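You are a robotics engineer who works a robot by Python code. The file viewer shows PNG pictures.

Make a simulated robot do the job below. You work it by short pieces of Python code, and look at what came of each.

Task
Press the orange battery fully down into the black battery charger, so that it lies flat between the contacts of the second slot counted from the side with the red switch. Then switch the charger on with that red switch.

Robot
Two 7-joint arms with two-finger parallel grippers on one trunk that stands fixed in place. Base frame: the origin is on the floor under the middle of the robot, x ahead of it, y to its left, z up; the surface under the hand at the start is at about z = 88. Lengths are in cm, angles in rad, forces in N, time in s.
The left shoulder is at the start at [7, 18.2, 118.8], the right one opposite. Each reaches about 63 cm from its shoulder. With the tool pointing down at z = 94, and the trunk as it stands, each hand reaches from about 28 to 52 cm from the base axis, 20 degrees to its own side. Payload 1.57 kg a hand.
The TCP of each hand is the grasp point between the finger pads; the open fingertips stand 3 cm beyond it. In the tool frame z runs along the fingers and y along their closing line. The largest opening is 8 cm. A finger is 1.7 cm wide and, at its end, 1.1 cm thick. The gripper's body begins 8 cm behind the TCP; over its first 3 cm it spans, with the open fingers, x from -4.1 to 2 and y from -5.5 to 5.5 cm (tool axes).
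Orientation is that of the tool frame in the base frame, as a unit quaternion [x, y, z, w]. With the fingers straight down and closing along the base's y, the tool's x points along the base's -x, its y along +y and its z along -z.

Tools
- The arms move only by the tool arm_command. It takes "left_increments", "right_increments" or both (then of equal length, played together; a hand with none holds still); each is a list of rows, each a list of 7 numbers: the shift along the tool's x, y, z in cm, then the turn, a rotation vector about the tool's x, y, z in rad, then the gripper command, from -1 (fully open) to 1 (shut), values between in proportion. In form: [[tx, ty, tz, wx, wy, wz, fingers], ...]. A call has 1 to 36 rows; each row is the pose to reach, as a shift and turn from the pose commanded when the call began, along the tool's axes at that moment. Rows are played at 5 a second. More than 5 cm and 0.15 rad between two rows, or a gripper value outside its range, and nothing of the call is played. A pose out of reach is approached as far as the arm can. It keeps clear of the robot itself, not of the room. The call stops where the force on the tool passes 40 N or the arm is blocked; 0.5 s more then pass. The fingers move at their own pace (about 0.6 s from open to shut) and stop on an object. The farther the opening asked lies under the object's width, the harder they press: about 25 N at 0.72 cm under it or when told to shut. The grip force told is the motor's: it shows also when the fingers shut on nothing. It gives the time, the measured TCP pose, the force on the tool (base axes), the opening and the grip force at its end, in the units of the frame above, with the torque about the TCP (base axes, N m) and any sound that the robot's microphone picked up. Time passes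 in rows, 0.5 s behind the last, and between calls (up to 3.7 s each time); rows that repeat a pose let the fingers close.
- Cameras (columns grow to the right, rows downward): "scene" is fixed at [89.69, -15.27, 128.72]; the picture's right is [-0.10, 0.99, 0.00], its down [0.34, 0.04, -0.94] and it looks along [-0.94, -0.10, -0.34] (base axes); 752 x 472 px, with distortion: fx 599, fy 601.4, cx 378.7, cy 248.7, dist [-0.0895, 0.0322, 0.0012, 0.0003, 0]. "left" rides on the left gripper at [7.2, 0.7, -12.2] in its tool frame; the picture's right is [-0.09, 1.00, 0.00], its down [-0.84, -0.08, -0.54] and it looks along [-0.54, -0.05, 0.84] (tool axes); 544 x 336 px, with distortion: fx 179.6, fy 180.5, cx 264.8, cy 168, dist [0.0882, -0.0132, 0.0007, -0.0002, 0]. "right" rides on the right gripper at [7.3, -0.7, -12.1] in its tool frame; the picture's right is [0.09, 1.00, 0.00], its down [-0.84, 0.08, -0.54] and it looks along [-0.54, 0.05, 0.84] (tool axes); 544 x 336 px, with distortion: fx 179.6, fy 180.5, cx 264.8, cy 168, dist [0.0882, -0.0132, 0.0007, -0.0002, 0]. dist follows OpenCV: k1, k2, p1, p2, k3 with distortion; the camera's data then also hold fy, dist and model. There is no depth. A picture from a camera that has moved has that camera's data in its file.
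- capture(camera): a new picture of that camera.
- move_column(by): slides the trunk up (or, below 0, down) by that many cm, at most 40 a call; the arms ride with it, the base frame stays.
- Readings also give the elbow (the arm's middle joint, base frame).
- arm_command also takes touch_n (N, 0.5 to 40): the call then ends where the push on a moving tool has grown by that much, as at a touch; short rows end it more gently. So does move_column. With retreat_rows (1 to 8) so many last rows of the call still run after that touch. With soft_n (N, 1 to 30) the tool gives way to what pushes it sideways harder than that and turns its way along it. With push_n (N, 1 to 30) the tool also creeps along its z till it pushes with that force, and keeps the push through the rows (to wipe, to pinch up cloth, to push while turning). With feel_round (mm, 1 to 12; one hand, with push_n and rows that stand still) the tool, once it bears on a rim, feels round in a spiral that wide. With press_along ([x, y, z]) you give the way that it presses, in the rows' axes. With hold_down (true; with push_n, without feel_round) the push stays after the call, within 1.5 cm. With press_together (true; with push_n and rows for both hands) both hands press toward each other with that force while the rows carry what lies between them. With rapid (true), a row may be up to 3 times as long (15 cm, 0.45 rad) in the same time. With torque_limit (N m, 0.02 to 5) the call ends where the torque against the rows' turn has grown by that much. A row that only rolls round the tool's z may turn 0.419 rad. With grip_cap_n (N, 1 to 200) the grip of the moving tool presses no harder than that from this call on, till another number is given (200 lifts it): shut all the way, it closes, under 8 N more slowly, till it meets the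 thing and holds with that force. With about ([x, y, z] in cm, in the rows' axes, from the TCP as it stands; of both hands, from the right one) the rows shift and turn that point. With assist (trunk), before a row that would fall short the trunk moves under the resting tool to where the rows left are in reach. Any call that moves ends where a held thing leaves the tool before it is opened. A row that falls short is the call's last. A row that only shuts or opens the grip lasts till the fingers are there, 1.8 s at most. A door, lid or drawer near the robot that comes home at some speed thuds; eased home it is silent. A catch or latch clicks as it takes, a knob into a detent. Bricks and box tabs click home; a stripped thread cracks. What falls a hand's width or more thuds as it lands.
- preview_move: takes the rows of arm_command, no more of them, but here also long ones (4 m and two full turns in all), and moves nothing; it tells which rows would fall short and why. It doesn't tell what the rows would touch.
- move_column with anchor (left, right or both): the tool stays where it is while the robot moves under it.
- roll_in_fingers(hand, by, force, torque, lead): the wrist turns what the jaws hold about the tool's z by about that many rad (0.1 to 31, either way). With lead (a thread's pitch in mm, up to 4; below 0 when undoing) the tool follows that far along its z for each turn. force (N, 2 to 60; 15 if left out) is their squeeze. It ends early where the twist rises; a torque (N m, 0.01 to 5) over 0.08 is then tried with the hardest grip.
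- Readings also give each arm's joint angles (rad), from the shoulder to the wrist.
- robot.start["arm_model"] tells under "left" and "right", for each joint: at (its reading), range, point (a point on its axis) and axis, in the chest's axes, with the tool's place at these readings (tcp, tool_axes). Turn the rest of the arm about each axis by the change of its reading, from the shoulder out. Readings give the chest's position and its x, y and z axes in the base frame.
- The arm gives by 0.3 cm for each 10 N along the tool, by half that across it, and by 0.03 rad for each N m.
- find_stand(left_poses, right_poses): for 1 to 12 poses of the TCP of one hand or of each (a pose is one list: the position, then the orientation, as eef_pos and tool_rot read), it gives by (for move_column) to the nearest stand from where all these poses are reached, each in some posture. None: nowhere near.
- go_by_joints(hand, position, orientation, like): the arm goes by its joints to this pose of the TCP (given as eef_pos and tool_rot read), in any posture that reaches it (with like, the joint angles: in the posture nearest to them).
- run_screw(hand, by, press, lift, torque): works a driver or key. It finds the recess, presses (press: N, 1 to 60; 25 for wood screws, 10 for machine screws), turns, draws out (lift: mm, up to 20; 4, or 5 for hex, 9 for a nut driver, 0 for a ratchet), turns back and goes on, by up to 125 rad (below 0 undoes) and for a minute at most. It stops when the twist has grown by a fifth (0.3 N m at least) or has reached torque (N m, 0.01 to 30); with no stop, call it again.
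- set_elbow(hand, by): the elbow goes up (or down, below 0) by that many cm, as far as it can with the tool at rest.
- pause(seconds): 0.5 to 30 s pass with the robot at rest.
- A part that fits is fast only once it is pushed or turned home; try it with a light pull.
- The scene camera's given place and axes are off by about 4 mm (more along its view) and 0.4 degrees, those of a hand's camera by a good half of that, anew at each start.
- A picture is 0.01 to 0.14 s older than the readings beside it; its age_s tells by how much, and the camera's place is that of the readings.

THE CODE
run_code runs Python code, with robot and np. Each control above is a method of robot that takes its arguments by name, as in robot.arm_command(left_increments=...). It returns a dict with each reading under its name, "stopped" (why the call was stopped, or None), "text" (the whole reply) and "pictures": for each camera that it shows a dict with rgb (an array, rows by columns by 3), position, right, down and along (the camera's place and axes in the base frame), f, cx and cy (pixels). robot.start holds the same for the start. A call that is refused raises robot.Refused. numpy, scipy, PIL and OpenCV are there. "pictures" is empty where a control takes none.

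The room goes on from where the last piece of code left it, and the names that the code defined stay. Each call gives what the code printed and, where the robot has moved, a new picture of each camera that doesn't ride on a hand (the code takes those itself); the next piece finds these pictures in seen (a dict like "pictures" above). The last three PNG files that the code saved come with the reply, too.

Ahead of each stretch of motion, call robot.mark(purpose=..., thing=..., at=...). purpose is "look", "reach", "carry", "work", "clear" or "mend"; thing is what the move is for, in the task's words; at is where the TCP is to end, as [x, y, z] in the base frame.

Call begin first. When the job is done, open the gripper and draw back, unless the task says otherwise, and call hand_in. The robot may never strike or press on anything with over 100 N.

Request:
begin()

```text
The code runs in /workdir/runs/start0.
t: 0.0
left_eef_pos: [22.51, -4.12, 119.42]
left_tool_rot: [-0.001, 1.0, -0.001, 0.0]
left_force: [-0.1, -0.1, 0.1]
left_ft_torque: [-0.02, 0.0, 0.01]
left_grip_width: 8.0
left_grip_force: 0.1
left_joint angles: [2.265, -0.038, -1.257, 1.447, -0.881, 1.862, -1.433]
left_elbow: [23.4, 15.26, 133.16]
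right_eef_pos: [21.17, -31.44, 118.08]
right_tool_rot: [0.0, 1.0, 0.001, -0.001]
right_force: [0.0, -0.2, 0.2]
right_ft_torque: [-0.01, -0.02, -0.04]
right_grip_width: 8.0
right_grip_force: 0.1
right_joint angles: [0.496, 2.201, 0.065, 1.913, 2.344, -1.892, 0.328]
right_elbow: [2.88, -35.77, 131.27]
trunk travel left (down, up): [-82.5, 11.5]
chest position: [0.25, -0.16, 118.87]
chest axes: [[1.0, 0.0, -0.0012], [0.0, 1.0, 0.0019], [0.0012, -0.0019, 1.0]]
at 0 s; pictures: scene
```

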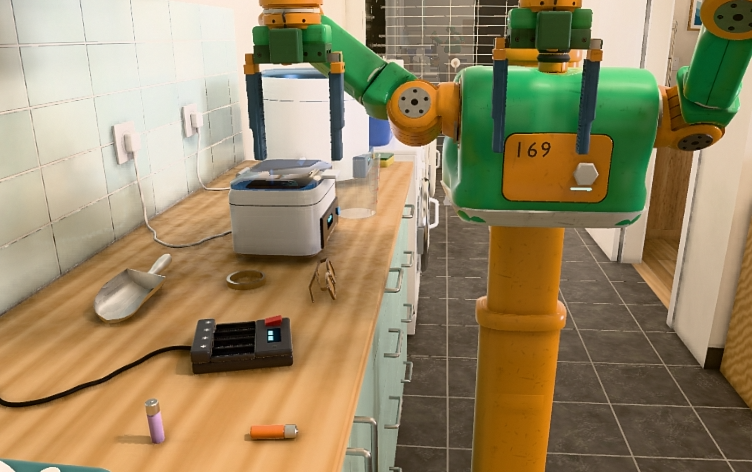

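```python
from PIL import Image
import cv2
print(robot.start.keys())
print({k:v for k,v in robot.start.items() if k not in('pictures',)})
P={}
for c in ['scene','left','right']:
    r=robot.capture(camera=c)
    p=r['pictures'][c]; P[c]=p
    print(c,{k:v for k,v in p.items() if k!='rgb'})
im=Image.fromarray(P['scene']['rgb']).crop((120,290,340,460)).resize((1320,1020),Image.LANCZOS); im.save('s.png')
Image.fromarray(P['left']['rgb']).resize((1088,672),Image.LANCZOS).save('l.png')
Image.fromarray(P['right']['rgb']).resize((1632,1008),Image.LANCZOS).save('r.png')
```

```text
dict_keys(['stopped', 'text', 't', 'left_eef_pos', 'left_tool_rot', 'left_force', 'left_ft_torque', 'left_grip_width', 'left_grip_force', 'left_joint angles', 'left_elbow', 'right_eef_pos', 'right_tool_rot', 'right_force', 'right_ft_torque', 'right_grip_width', 'right_grip_force', 'right_joint angles', 'right_elbow', 'trunk travel left (down, up)', 'chest position', 'chest axes', 'pictures', 'arm_model'])
{'stopped': None, 'text': 't: 0.0\nleft_eef_pos: [22.51, -4.12, 119.42]\nleft_tool_rot: [-0.001, 1.0, -0.001, 0.0]\nleft_force: [-0.1, -0.1, 0.1]\nleft_ft_torque: [-0.02, 0.0, 0.01]\nleft_grip_width: 8.0\nleft_grip_force: 0.1\nleft_joint angles: [2.265, -0.038, -1.257, 1.447, -0.881, 1.862, -1.433]\nleft_elbow: [23.4, 15.26, 133.16]\nright_eef_pos: [21.17, -31.44, 118.08]\nright_tool_rot: [0.0, 1.0, 0.001, -0.001]\nright_force: [0.0, -0.2, 0.2]\nright_ft_torque: [-0.01, -0.02, -0.04]\nright_grip_width: 8.0\nright_grip_force: 0.1\nright_joint angles: [0.496, 2.201, 0.065, 1.913, 2.344, -1.892, 0.328]\nright_elbow: [2.88, -35.77, 131.27]\ntrunk travel left (down, up): [-82.5, 11.5]\nchest position: [0.25, -0.16, 118.87]\nchest axes: [[1.0, 0.0, -0.0012], [0.0, 1.0, 0.0019], [0.0012, -0.0019, 1.0]]', 't':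 0.0, 'left_eef_pos': [22.51, -4.12, 119.42], 'left_tool_rot': [-0.001, 1.0, -0.001, 0.0], 'left_force': [-0.1, -0.1, 0.1], 'left_ft_torque': [-0.02, 0.0, 0.01], 'left_grip_width': 8.0, 'left_grip_force': 0.1, 'left_joint angles': [2.265, -0.038, -1.257, 1.447, -0.881, 1.862, -1.433], 'left_elbow': [23.4, 15.26, 133.16], 'right_eef_pos': [21.17, -31.44, 118.08], 'right_tool_rot': [0.0, 1.0, 0.001, -0.001], 'right_force': [0.0, -0.2, 0.2], 'right_ft_torque': [-0.01, -0.02, -0.04], 'right_grip_width': 8.0, 'right_grip_force': 0.1, 'right_joint angles': [0.496, 2.201, 0.065, 1.913, 2.344, -1.892, 0.328], 'right_elbow': [2.88, -35.77, 131.27], 'trunk travel left (down, up)': [-82.5, 11.5], 'chest position': [0.25, -0.16, 118.87], 'chest axes': [[1.0, 0.0, -0.0012], [0.0, 1.0, 0.0019], [0.0012, -0.0019, 1.0]], 'arm_model': {'left': {'at': [2.26631, -0.03875, -1.25664, 1.4474, -0.88157, 1.86244, -1.43222], 'range': [[-1.15192, 2.96706], [-0.40143, 2.56563], [-2.56563, 2.56563], [0.03491, 2.51327], [-2.86234, 2.86234], [-2.00713, 2.00713], [-3.00197, 3.00197]], 'point': [[6.85, 13.2, -0.04], [6.85, 18.43, -0.05], [11.88, 18.18, 4.16], [23.08, 15.48, 14.44], [24.01, 9.54, 17.69], [22.22, -3.44, 21.7], [22.23, -3.47, 16.2]], 'axis': [[0.0, -1.0, 0.0019], [-0.6417, 0.0014, 0.7669], [-0.7664, 0.0376, -0.6413], [0.6011, -0.3101, -0.7365], [0.1305, 0.9474, -0.2924], [0.9907, -0.1357, 0.0024], [-0.0017, 0.0053, 1.0]], 'slides': [False, False, False, False, False, False, False], 'tcp': [22.25, -3.55, 0.7], 'tool_axes': [[-1.0, -0.0025, -0.0017], [-0.0025, 1.0, -0.0053], [0.0017, -0.0053, -1.0]]}, 'right': {'at': [0.49515, 2.20103, 0.06423, 1.91218, 2.34328, -1.89246, 0.32795], 'range': [[-1.15192, 2.96706], [-0.40143, 2.56563], [-2.56563, 2.56563], [0.03491, 2.51327], [-2.86234, 2.86234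], [-2.00713, 2.00713], [-3.00197, 3.00197]], 'point': [[6.85, -12.76, 0.01], [6.85, -17.98, 0.02], [5.02, -23.27, 3.43], [2.63, -35.52, 12.54], [8.47, -35.21, 16.07], [20.78, -31.01, 20.41], [20.78, -31.02, 14.91]], 'axis': [[0.0, -1.0, 0.0019], [-0.8793, -0.0009, -0.4763], [-0.2807, -0.807, 0.5197], [-0.4404, 0.5893, 0.6773], [0.8975, 0.3068, 0.3167], [0.3225, -0.9466, 0.0028], [0.0015, -0.0025, -1.0]], 'slides': [False, False, False, False, False, False, False], 'tcp': [20.81, -31.06, -0.59], 'tool_axes': [[-1.0, -0.0004, -0.0015], [-0.0004, 1.0, -0.0025], [0.0015, -0.0025, -1.0]]}}}
scene {'position': array([ 89.69, -15.27, 128.72]), 'right': array([-0.1031,  0.9947,  0.    ]), 'down': array([ 0.3379,  0.035 , -0.9405]), 'along': array([-0.9355, -0.0969, -0.3397]), 'f': 599.0, 'cx': 378.7, 'cy': 248.7, 'fy': 601.4, 'dist': array([-0.0895,  0.0322,  0.0012,  0.0003,  0.    ]), 'model': 'radial', 'age_s': 0.104}
left {'position': array([ 15.38,  -3.24, 131.59]), 'right': array([ 0.0881,  0.9961, -0.0019]), 'down': array([ 0.8377, -0.0731,  0.5413]), 'along': array([ 0.539 , -0.0493, -0.8408]), 'f': 179.6, 'cx': 264.8, 'cy': 168.0, 'fy': 180.5, 'dist': array([ 0.0882, -0.0132,  0.0007, -0.0002,  0.    ]), 'model': 'radial', 'age_s': 0.113}
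right {'position': array([ 13.97, -32.17, 130.17]), 'right': array([-0.0925,  0.9957,  0.0016]), 'down': array([0.8376, 0.0769, 0.5408]), 'along': array([ 0.5384,  0.0513, -0.8411]), 'f': 179.6, 'cx': 264.8, 'cy': 168.0, 'fy': 180.5, 'dist': array([ 0.0882, -0.0132,  0.0007, -0.0002,  0.    ]), 'model': 'radial', 'age_s': 0.1}
at 0 s; pictures: s.png, l.png, r.png
```

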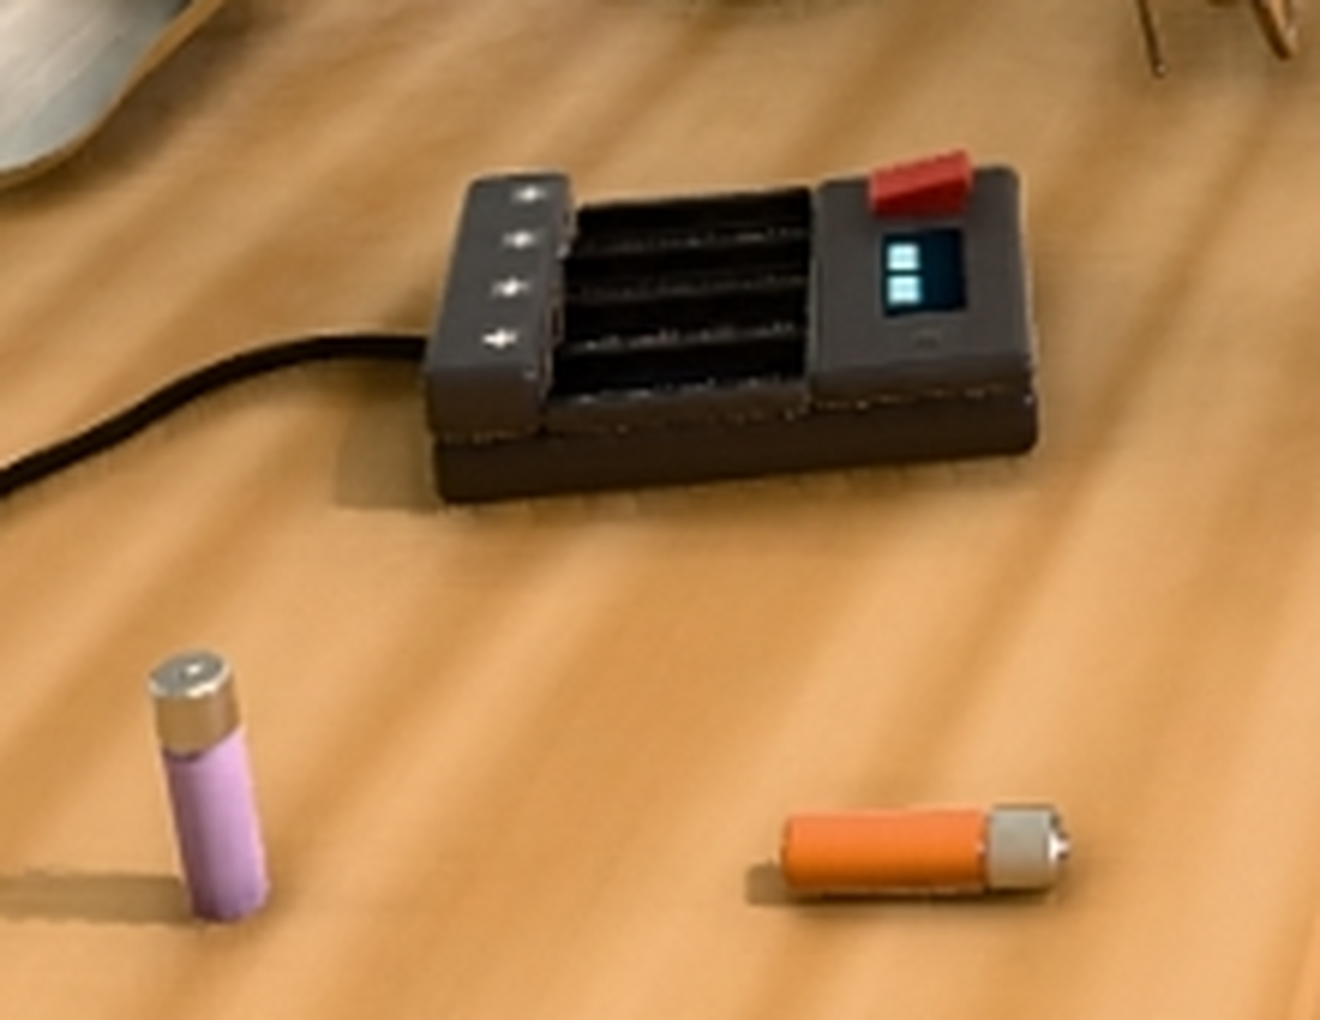

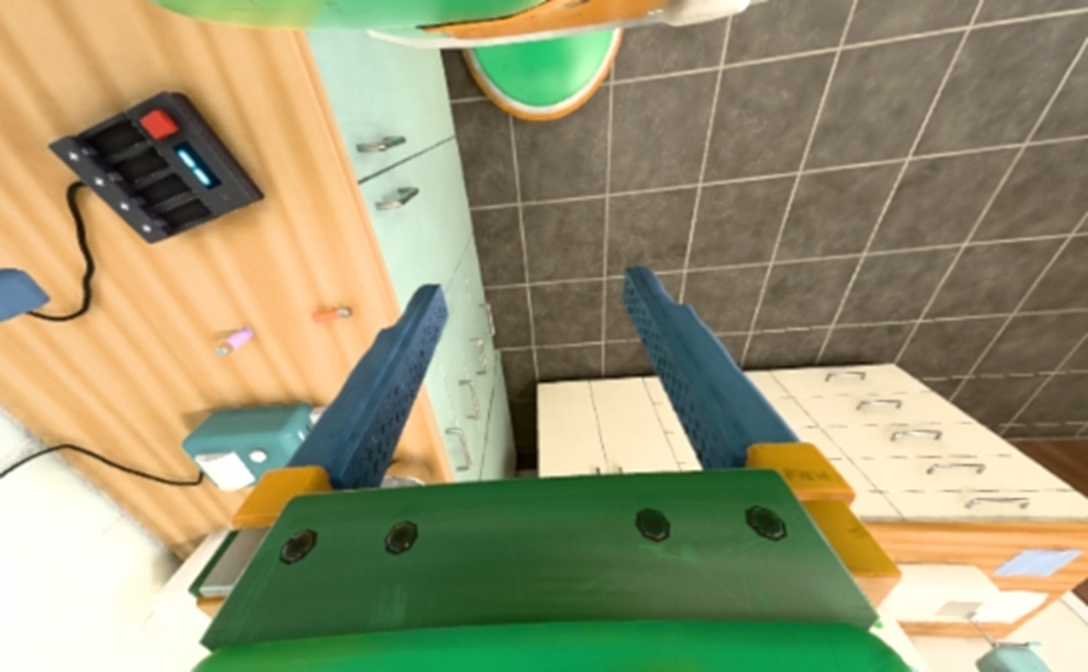

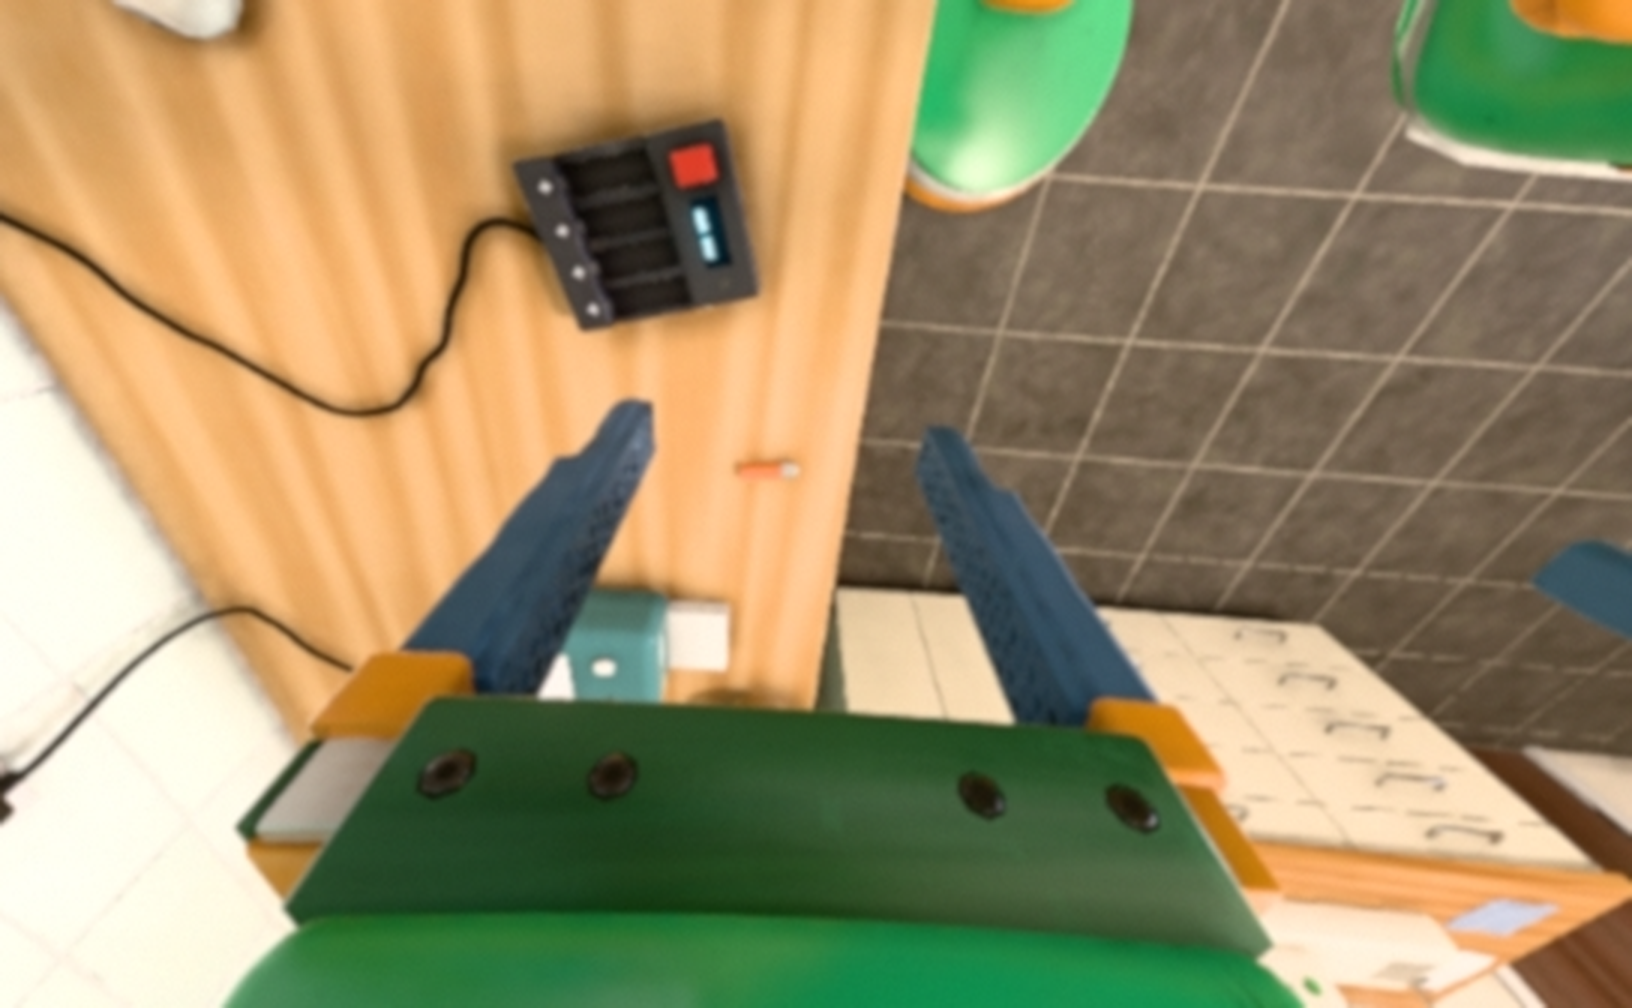

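```python
from scipy.spatial.transform import Rotation as Rot
def Kof(p): return np.array([[p['f'],0,p['cx']],[0,p.get('fy',p['f']),p['cy']],[0,0,1.]])
def Rof(p): return np.array([p['right'],p['down'],p['along']])
def ray(p,uv):
    n=cv2.undistortPointsIter(np.array([[uv]],float),Kof(p),np.array(p['dist'],float),None,None,(3,100,1e-9))[0,0]
    d=Rof(p).T@np.array([n[0],n[1],1]); return np.array(p['position']),d/np.linalg.norm(d)
def onz(p,uv,z):
    o,d=ray(p,uv); return o+d*(z-o[2])/d[2]
def proj(p,X):
    X=np.atleast_2d(np.array(X,float)); Xc=(X-p['position'])@Rof(p).T
    uv,_=cv2.projectPoints(Xc,np.zeros(3),np.zeros(3),Kof(p),np.array(p['dist'],float)); return uv[:,0]
def tri(obs):
    A=np.zeros((3,3));b=np.zeros(3)
    for p,uv in obs:
        o,d=ray(p,uv);M=np.eye(3)-np.outer(d,d);A+=M;b+=M@o
    X=np.linalg.solve(A,b)
    return X,[np.round(proj(p,X)[0]-uv,1) for p,uv in obs]
def crop(p,box,s,name,gamma=1.0,grid=True,pts=None):
    a=p['rgb'][box[1]:box[3],box[0]:box[2]].astype(float)/255
    a=(a**gamma*255).astype(np.uint8)
    a=cv2.resize(a,None,fx=s,fy=s,interpolation=cv2.INTER_CUBIC)
    if grid:
        st=10
        for u in range((box[0]//st+1)*st,box[2],st):
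            x=int((u-box[0]+.5)*s); cv2.line(a,(x,0),(x,8),(0,255,0),1); cv2.putText(a,str(u),(x-12,20),0,0.4,(0,255,0),1)
            for v in range((box[1]//st+1)*st,box[3],st):
                cv2.circle(a,(x,int((v-box[1]+.5)*s)),1,(0,255,0),-1)
        for v in range((box[1]//st+1)*st,box[3],st):
            y=int((v-box[1]+.5)*s); cv2.line(a,(0,y),(8,y),(0,255,0),1); cv2.putText(a,str(v),(10,y+4),0,0.4,(0,255,0),1)
    if pts is not None:
        for u,v in proj(p,pts):
            cv2.circle(a,(int((u-box[0]+.5)*s),int((v-box[1]+.5)*s)),3,(255,0,255),1)
    Image.fromarray(a).save(name)
np.set_printoptions(precision=3,suppress=True)
S,L,R=P['scene'],P['left'],P['right']
fs=lambda x,y:(120+x/6-.5,290+y/6-.5)
fl=lambda x,y:(x/2-.5,y/2-.5)
fr=lambda x,y:(x/3-.5,y/3-.5)
for n,s,l,r in [('p1',(529,193),(74,156),(545,187)),('p2',(520,239),(99,181),(562,231)),('p3',(510,288),(123,206),(578,273)),('p4',(500,339),(147,229),(593,309)),
   ('sw',(920,175),(158,123),(694,165)),('bat+',(1065,848),(351,312),(800,470)),('bat-',(784,853),(314,318),(738,470)),('purple',(191,672),(222,351),None)]:
    obs=[(S,fs(*s)),(L,fl(*l))]+([(R,fr(*r))] if r else [])
    print(n,*tri(obs))
crop(S,(180,305,305,385),10,'s.png',0.55)
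crop(L,(15,35,140,130),10,'l.png',0.55)
crop(R,(160,30,265,120),10,'r.png',0.55)
```

```text
p1 [ 17.543 -47.023  90.788] [array([-0.8, -0.1]), array([-0.1,  0.3]), array([ 0.8, -0.4])]
p2 [ 19.769 -46.401  90.791] [array([-0.9, -0.2]), array([0.1, 0.5]), array([ 0.7, -0.6])]
p3 [ 22.117 -45.745  90.855] [array([-1.1, -0.4]), array([0.3, 0.4]), array([ 0.7, -0.5])]
p4 [ 24.389 -45.07   90.84 ] [array([-1. , -0.2]), array([-0.1, -0. ]), array([ 0.7, -0.1])]
sw [ 15.375 -38.082  90.589] [array([-0. ,  0.5]), array([-0.6,  0.6]), array([ 0.5, -0.7])]
bat+ [ 37.034 -29.586  88.321] [array([0.5, 0.4]), array([-0.3, -0. ]), array([0. , 0.1])]
bat- [ 37.596 -34.86   88.159] [array([-1.2,  0.4]), array([-0.5, -0.1]), array([0.8, 0. ])]
purple [ 39.237 -44.713  92.323] [array([0.3, 0.3]), array([-0.2,  0.1])]
at 0 s; pictures: s.png, l.png, r.png
```

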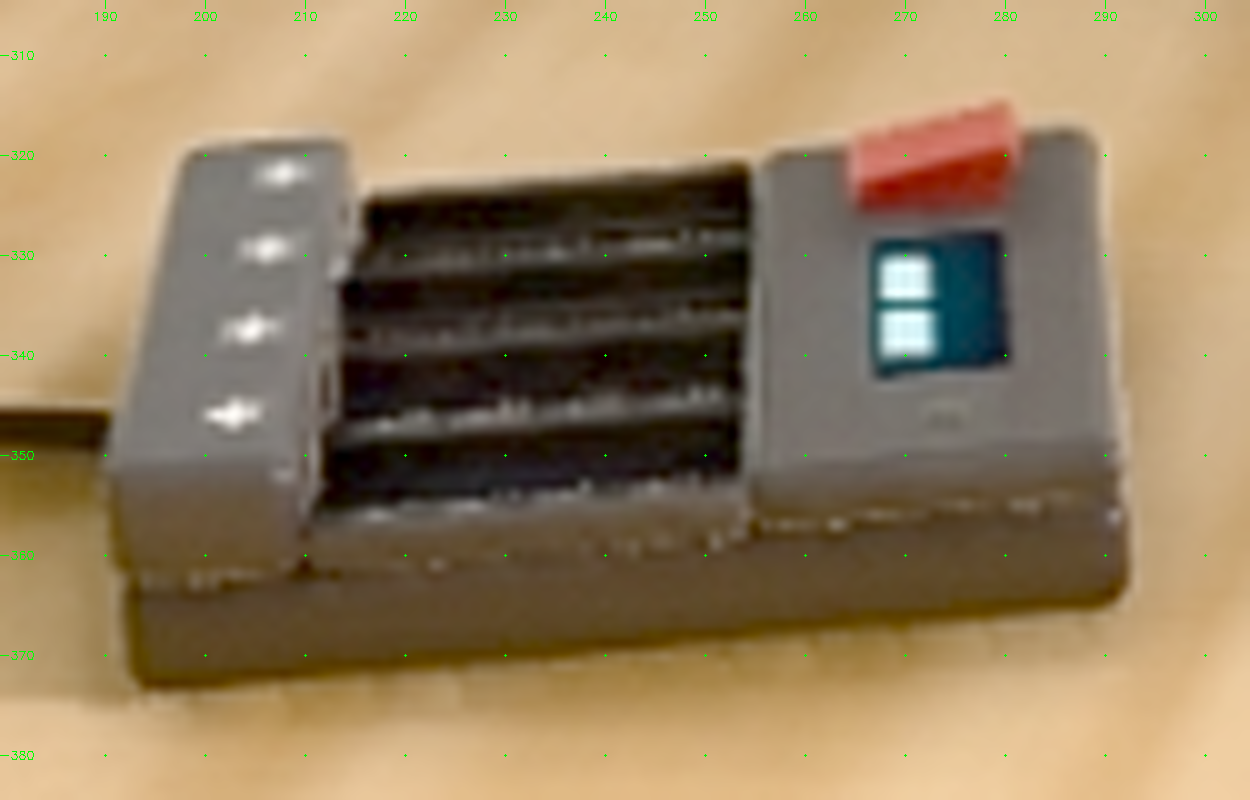

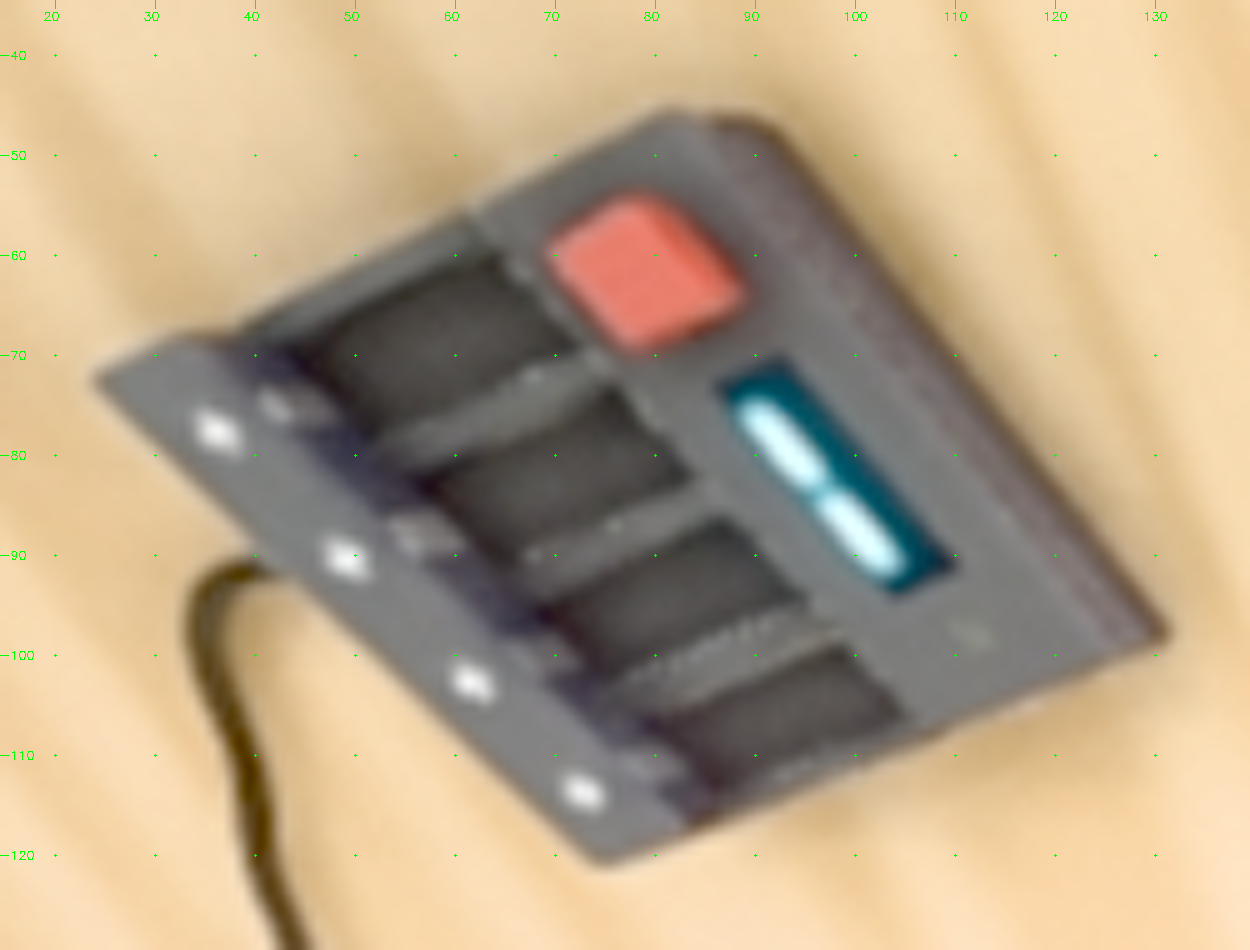

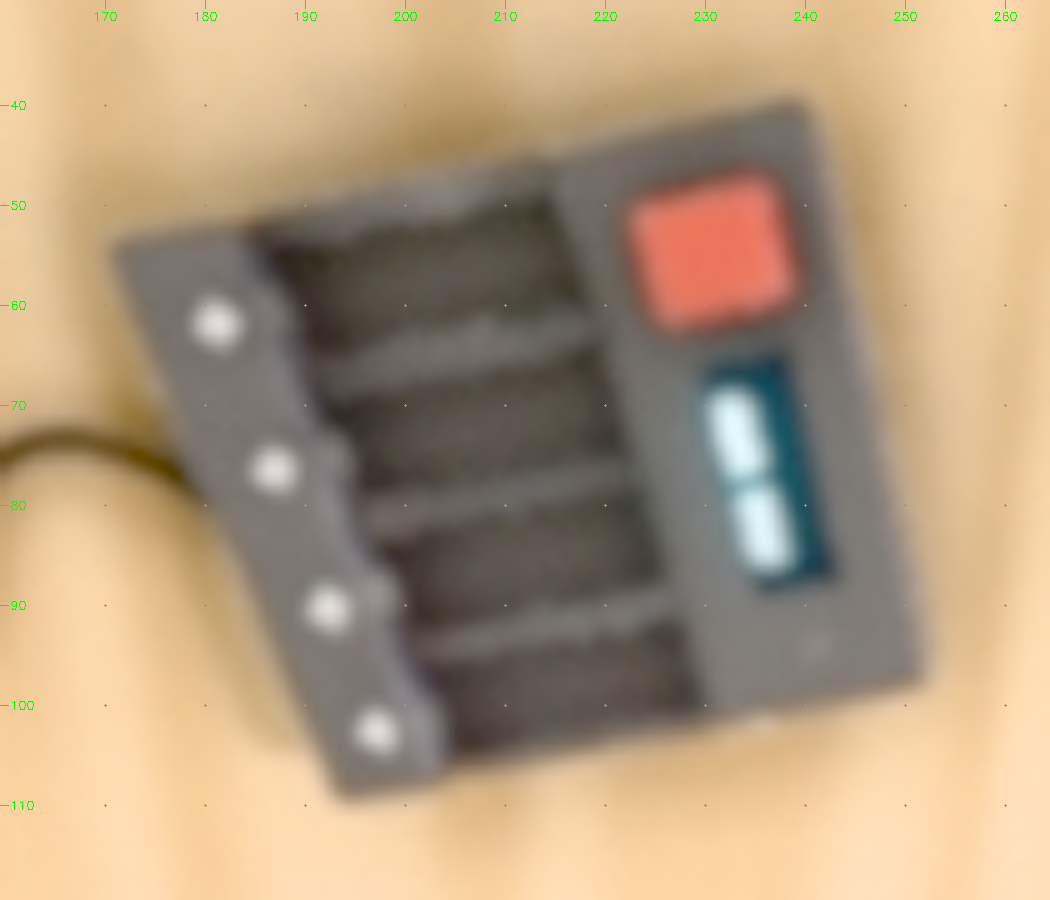

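```python
U=np.array([24.389-17.543,-45.07+47.023,0]);U/=np.linalg.norm(U);V=np.array([-U[1],U[0],0]);Z=np.array([0,0,1.])
O=np.array([19.8,-46.39,0]);print(U,V,np.degrees(np.arctan2(U[1],U[0])))
def loc(X): d=X-O;return np.array([d@U,d@V,d[2]])
for n,s,l,r in [('c+near',(190.5,351),(75,121.5),(193,109.5)),('c+far',(198,319),(23.5,72.5),(170,53.5)),('cdnear',(291,348.5),(126,100),(252.5,98)),('cdfar',(288.5,317.3),(82,45),(240,39)),
  ('dwall near',(254,351.5),(107,108.5),(230,101)),('dwall far',(255.5,320),(61.5,55),(213.5,45)),
  ('scr1',(266.7,328.5),(86.3,72.8),(229.2,66.5)),('scr2',(279.8,327.5),(92.7,70),(238,65)),('scr3',(280.3,341.2),(110.3,91.3),(243,87.5)),('scr4',(266.7,342.3),(104.2,94),(235,89)),
  ('swA',(264.3,318),(69,59.5),(222,50)),('swB',(280.7,314.6),(79,53),(237,46.5)),('swC',(281.3,319.7),(87.5,64),(239.5,60)),('swD',(264.7,323.2),(78,70),(225.2,63))]:
    X,e=tri([(S,s),(L,l),(R,r)]);print(n,X,loc(X),e)
def onu(p,uv,u):
    o,d=ray(p,uv);t=(u-(o-O)@U)/(d@U);return o+t*d
for n,s in [('tl',(190.5,351)),('t+r',(209.5,350)),('bl',(193,373.3)),('br',(292,365)),('seaml',(191.5,362.7)),('seamr',(292,354)),('div',(211,356.5)),('div',(254,352.5)),('dt',(254,351.5)),('dtr',(291,348.5))]:
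    print(n,loc(onu(S,s,6.1)))
crop(S,(235,410,315,455),14,'s.png',0.8)
crop(L,(145,140,190,172),20,'l.png',1)
crop(R,(235,140,280,172),20,'r.png',1)
```

```text
[0.962 0.274 0.   ] [-0.274  0.962  0.   ] 15.922180432374438
c+near [ 25.944 -46.053  90.783] [ 6.001 -1.362 90.783] [array([-0.5,  0.7]), array([-1.5, -0. ]), array([1.1, 0. ])]
c+far [ 16.591 -48.825  90.617] [-3.754 -1.461 90.617] [array([-0.6, -0. ]), array([-0.4, -0.1]), array([ 0.7, -0. ])]
cdnear [ 22.449 -33.773  90.003] [ 6.009 11.406 90.003] [array([-0.2,  0.6]), array([-0.7,  0.3]), array([ 0.7, -0.4])]
cdfar [ 13.027 -36.496  89.759] [-3.799 11.373 89.759] [array([-0.5,  0.3]), array([-0.4,  0.4]), array([ 0.7, -0.5])]
dwall near [ 23.707 -38.458  90.012] [ 5.933  6.556 90.012] [array([-0.8,  0.3]), array([-0.9, -0.7]), array([0.8, 0.6])]
dwall far [ 14.334 -41.148  89.72 ] [-3.818  6.541 89.72 ] [array([-1. ,  0.3]), array([-0.6,  0.5]), array([ 1.3, -0.8])]
scr1 [ 17.289 -38.494  89.984] [-0.249  8.282 89.984] [array([-0.1,  0.6]), array([-0.7,  0.6]), array([ 0.7, -0.7])]
scr2 [ 16.879 -36.805  90.096] [-0.18  10.018 90.096] [array([-0.7,  0.1]), array([-0. ,  0.5]), array([ 0.7, -0.6])]
scr3 [ 20.645 -35.779  90.055] [ 3.723  9.972 90.055] [array([-1. ,  0.1]), array([-0.1,  0.3]), array([ 0.8, -0.4])]
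scr4 [ 21.096 -37.434  89.976] [ 3.703  8.257 89.976] [array([-0.3,  0.4]), array([-0.6,  0.4]), array([ 0.6, -0.5])]
swA [ 14.979 -39.584  90.473] [-2.769  7.867 90.473] [array([-0.9,  0.1]), array([-0.5, -0.1]), array([ 1. , -0.1])]
swB [ 14.173 -37.095  90.683] [-2.862 10.482 90.683] [array([1. , 0.5]), array([-0.7,  0.4]), array([-0.3, -0.4])]
swC [ 15.973 -36.59   90.822] [-0.992 10.474 90.822] [array([0.6, 0.4]), array([-0.1,  1.1]), array([-0. , -1.1])]
swD [ 16.754 -39.045  90.584] [-0.915  7.899 90.584] [array([-1.2,  0. ]), array([-0.1,  0.6]), array([ 1.1, -0.8])]
tl [ 6.1   -1.275 90.931]
t+r [ 6.1    1.098 90.864]
bl [ 6.1   -1.324 87.671]
br [ 6.1   11.44  87.679]
seaml [ 6.1   -1.338 89.237]
seamr [ 6.1   11.526 89.318]
div [ 6.1    1.192 89.912]
div [ 6.1    6.664 89.994]
dt [ 6.1    6.675 90.14 ]
dtr [ 6.1  11.44 90.14]
at 0 s; pictures: s.png, l.png, r.png
```

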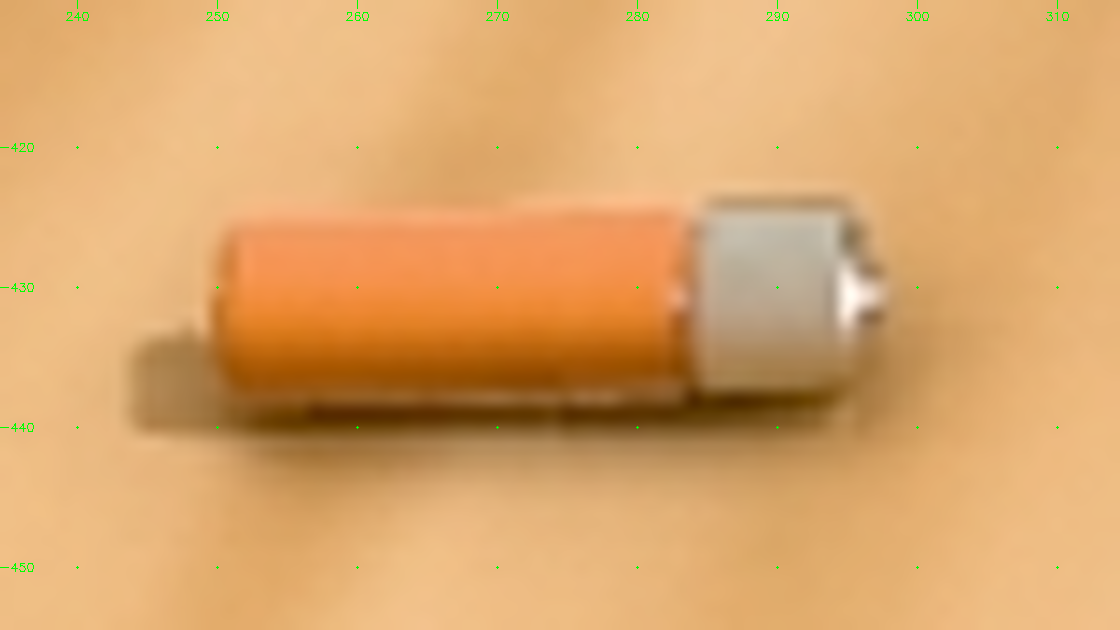

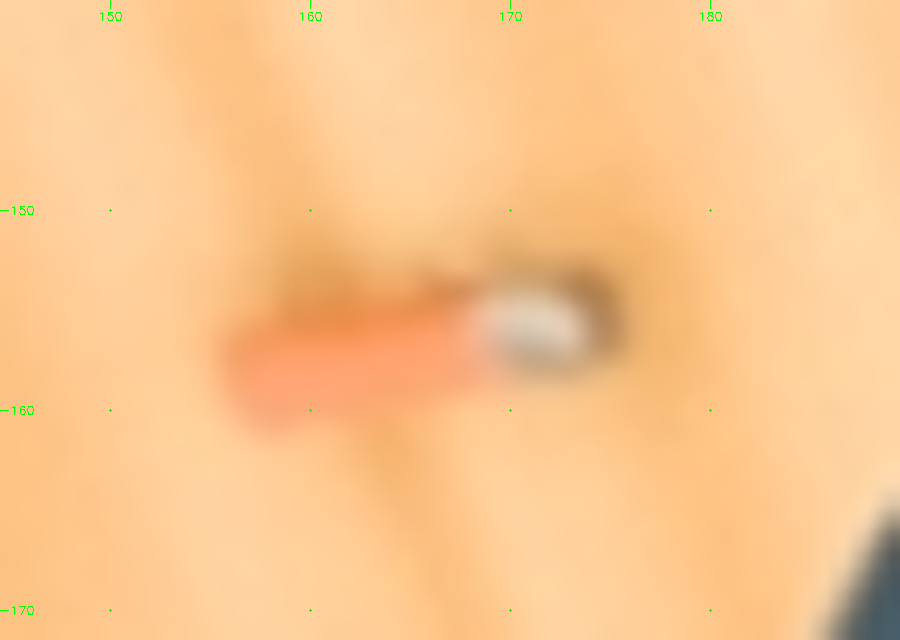

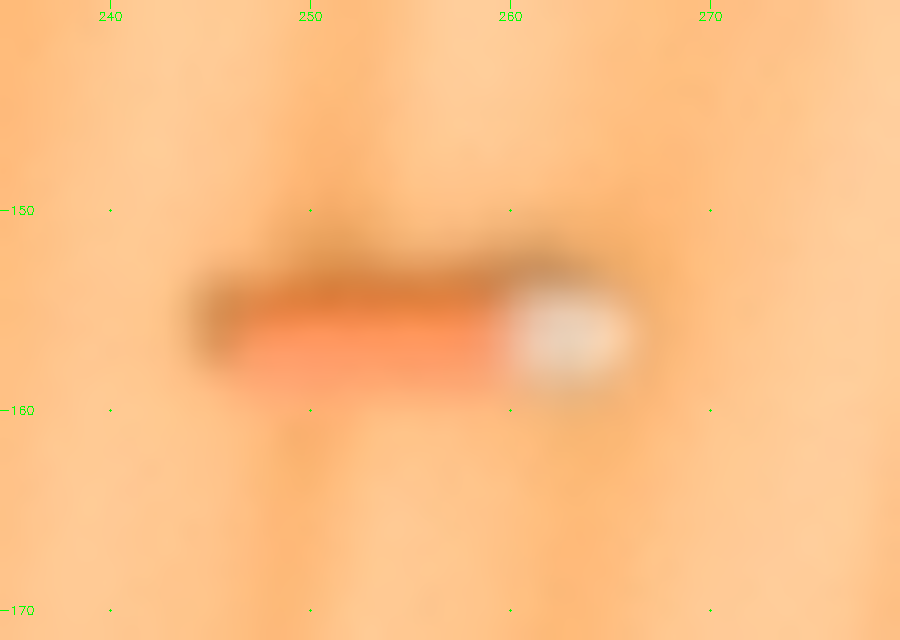

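```python
def Rdown(yaw,tilt=0.):
    a=np.radians(yaw);x=np.array([np.cos(a),np.sin(a),0]);z=np.array([0,0,-1.]);y=np.cross(z,x)
    return Rot.from_matrix(np.c_[x,y,z])*Rot.from_rotvec([0,np.radians(tilt),0])
def g_of(w): return float(np.clip(1-w/4,-1,1))
cmd={'p':np.array(robot.start['right_eef_pos']),'R':Rot.from_quat(robot.start['right_tool_rot']),'g':-1.}
def rows_of(poses):
    out=[]
    for p,Rr,g in poses:
        out.append([*cmd['R'].inv().apply(np.array(p)-cmd['p']),*(cmd['R'].inv()*Rr).as_rotvec(),g])
    return [[float(x) for x in r] for r in out]
a=onz(S,(251,431.3),88.27);b=onz(S,(295,430.3),88.27);c=onz(S,(297.5,430.3),88.27);print(a,b,c,np.degrees(np.arctan2(*(b-a)[1::-1])),np.linalg.norm(c-a))
B=np.array([37.3,-32.2,91.]);T=O+3.9*V+Z*93
for name,y0,y1 in [('A',96,286),('B',276,106)]:
    ps=[(B+Z*6,Rdown(y0),0),(B,Rdown(y0),0),(B+Z*7,Rdown(y0),0)]
    for f in (.25,.5,.75,1): ps.append(((B+Z*7)*(1-f)+(T+Z*5)*f,Rdown(y0+(y1-y0)*f),0))
    ps+=[(T,Rdown(y1),0),(T,Rdown(y1,15),0),(T,Rdown(y1,-15),0),(np.array([15.2,-37.3,93.5]),Rdown(y1),0)]
    print(name,robot.preview_move(right_increments=rows_of(ps))['text'])
```

```text
[ 37.578 -34.626  88.27 ] [ 36.844 -29.904  88.27 ] [ 36.813 -29.633  88.27 ] 98.83159947773783 5.0512013019553805
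A every row is in reach
B every row is in reach
at 0 s; pictures: scene
```

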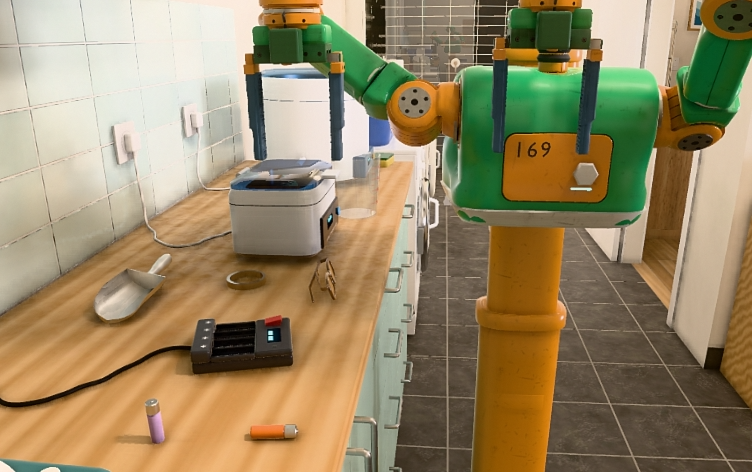

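```python
def ease(n,r=0.25):
    t=np.linspace(0,1,2001);v=np.clip(np.minimum(t,1-t)/r,0,1);v=np.sin(v*np.pi/2);s=np.cumsum(v);s/=s[-1]
    return np.interp(np.arange(1,n+1)/n,t,s)
def line(p1,R1,g1,n,frm=None,e=True):
    p0,R0,g0=frm if frm else (cmd['p'],cmd['R'],cmd['g'])
    w=(R0.inv()*R1).as_rotvec();p1=np.array(p1,float)
    return [(p0+(p1-p0)*s,R0*Rot.from_rotvec(w*s),g0+(g1-g0)*s) for s in (ease(n) if e else np.arange(1,n+1)/n)]
LOG=[]
def play(poses,**kw):
    r=robot.arm_command(right_increments=rows_of(poses),**kw)
    cmd['p'],cmd['R'],cmd['g']=np.array(poses[-1][0]),poses[-1][1],poses[-1][2]
    if r['stopped'] or 'push_n' in kw or 'soft_n' in kw:
        cmd['p']=np.array(r['right_eef_pos']);cmd['R']=Rot.from_quat(r['right_tool_rot'])
    print('stopped:',r['stopped']);print('\n'.join(l for l in r['text'].split('\n') if not l.startswith('left')));print('aim',poses[-1][0],poses[-1][1].as_quat())
    LOG.append(r);return r
SH=[]
def snap():
    d={}
    for c in ['scene','left','right']:
        r=robot.capture(camera=c);d[c]=r['pictures'][c]
    d['r']=LOG[-1];SH.append(d);return d
SH.append({**P,'r':robot.start})
pre=np.array([37.25,-32.1,95.5])
robot.mark(purpose='reach',thing='orange battery',at=pre.tolist())
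r=play(line(pre,Rdown(278.5),g_of(3.6),16))
d=snap()
crop(d['right'],(0,0,544,336),3,'r.png',0.8,grid=False)
crop(d['scene'],(225,350,325,450),10,'s.png',0.8)
```

```text
stopped: None
t: 4.2
right_eef_pos: [37.21, -32.16, 95.54]
right_tool_rot: [0.756, -0.654, -0.001, 0.0]
right_force: [0.6, 0.1, -0.1]
right_ft_torque: [0.01, 0.0, -0.02]
right_grip_width: 3.67
right_grip_force: 0.0
right_joint angles: [-0.925, 2.183, 0.49, 1.564, 1.976, -1.079, -1.407]
right_elbow: [18.59, -35.57, 125.61]
right joints allow a turn about the tool's z of: [4.712, -1.571]
trunk travel left (down, up): [-82.5, 11.5]
chest position: [0.39, -0.13, 118.86]
chest axes: [[1.0, 0.0, -0.0023], [0.0, 1.0, 0.0019], [0.0023, -0.0019, 1.0]]
aim [ 37.25 -32.1   95.5 ] [-0.758  0.653 -0.    -0.   ]
at 4 s; pictures: scene, r.png, s.png
```

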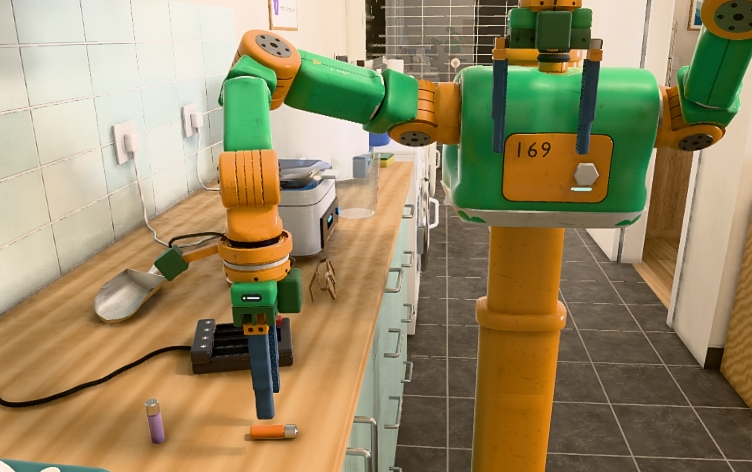

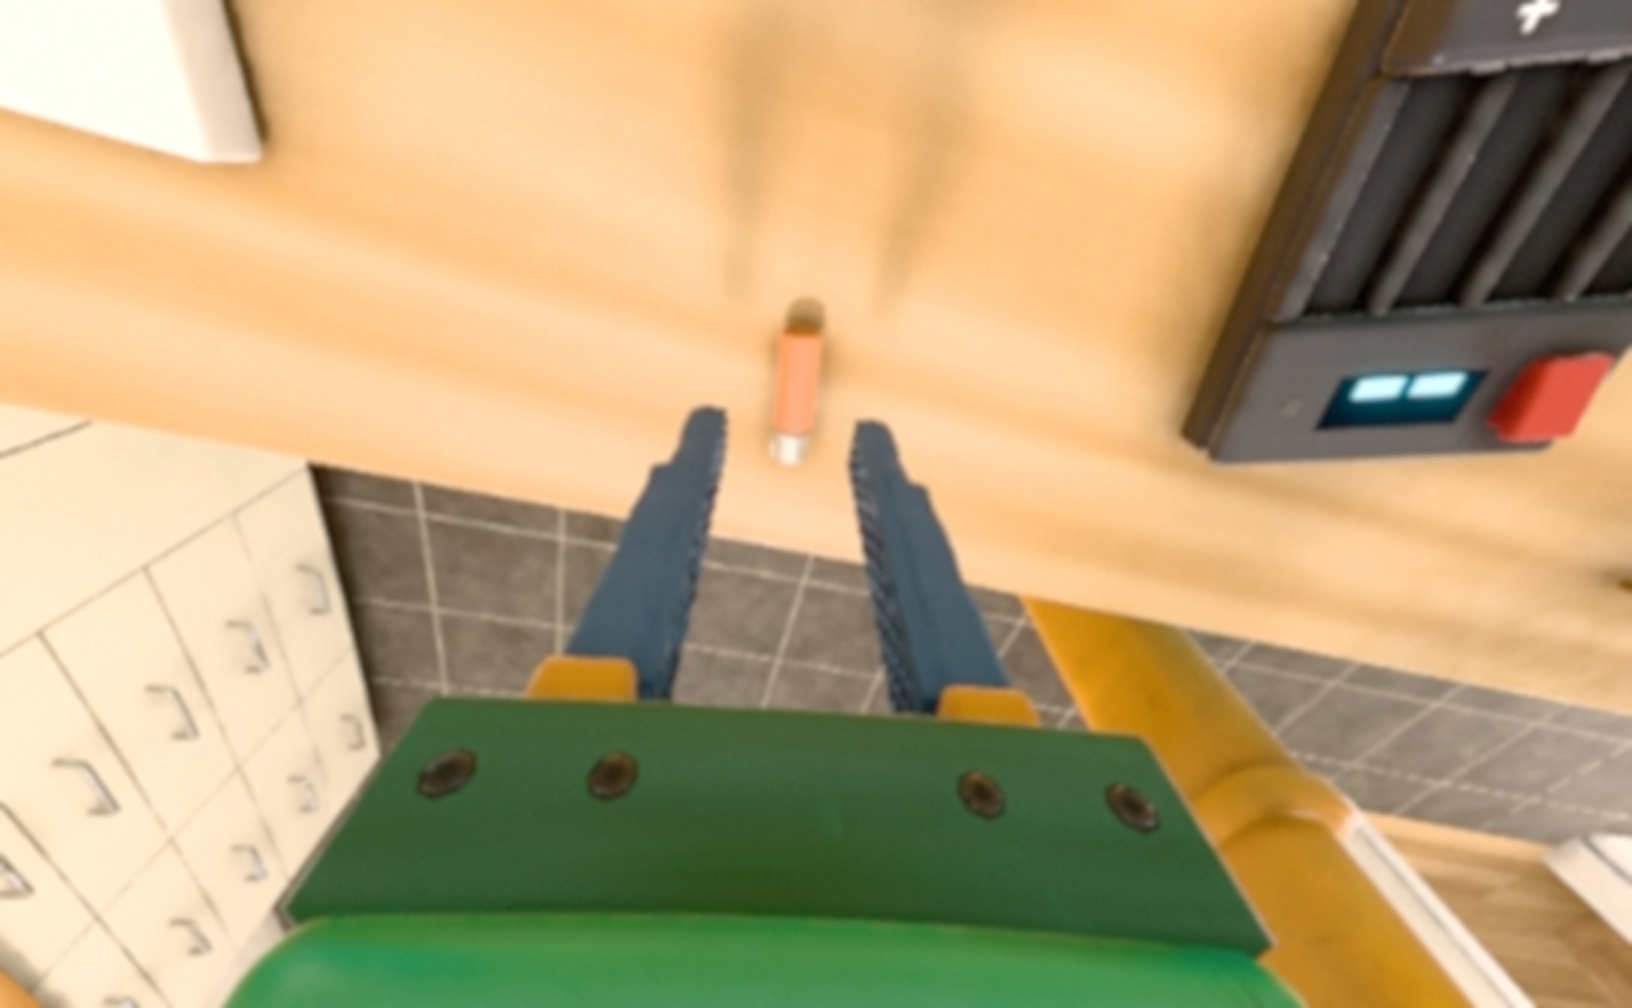

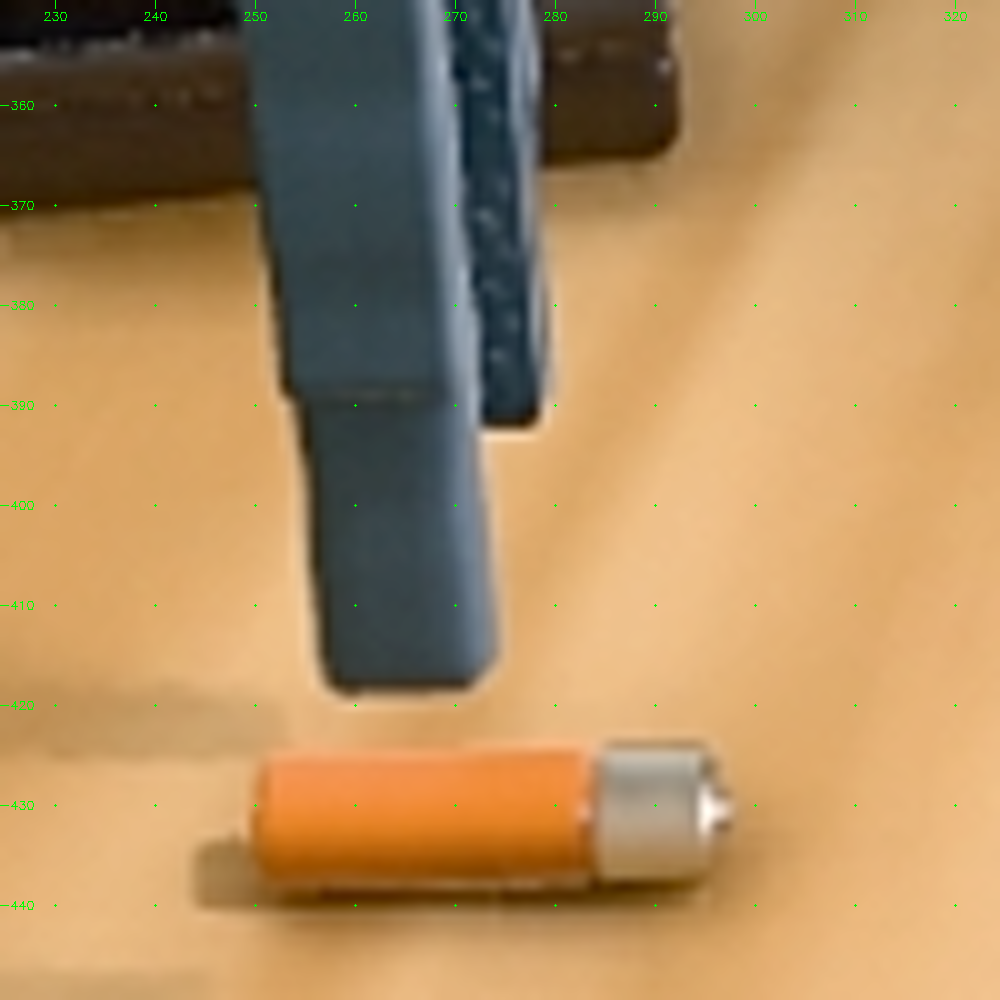

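```python
def tool(d,pts):
    r=d['r'];return np.array(r['right_eef_pos'])+Rot.from_quat(r['right_tool_rot']).apply(pts)
def tips(d):
    w=d['r']['right_grip_width']/2
    return tool(d,[[sx*.85,sy*(w+t),3] for sx in(-1,1) for sy in(-1,1) for t in(0,1.1)])
R1=d['right'];S1=d['scene']
crop(R1,(385,0,544,165),8,'r.png',0.55)
crop(R1,(215,90,315,175),12,'r2.png',1,pts=np.r_[tips(d),[a,b,c]])
crop(S1,(225,370,325,450),12,'s.png',0.8,pts=tips(d))
```

```text
at 4 s; pictures: r.png, r2.png, s.png
```

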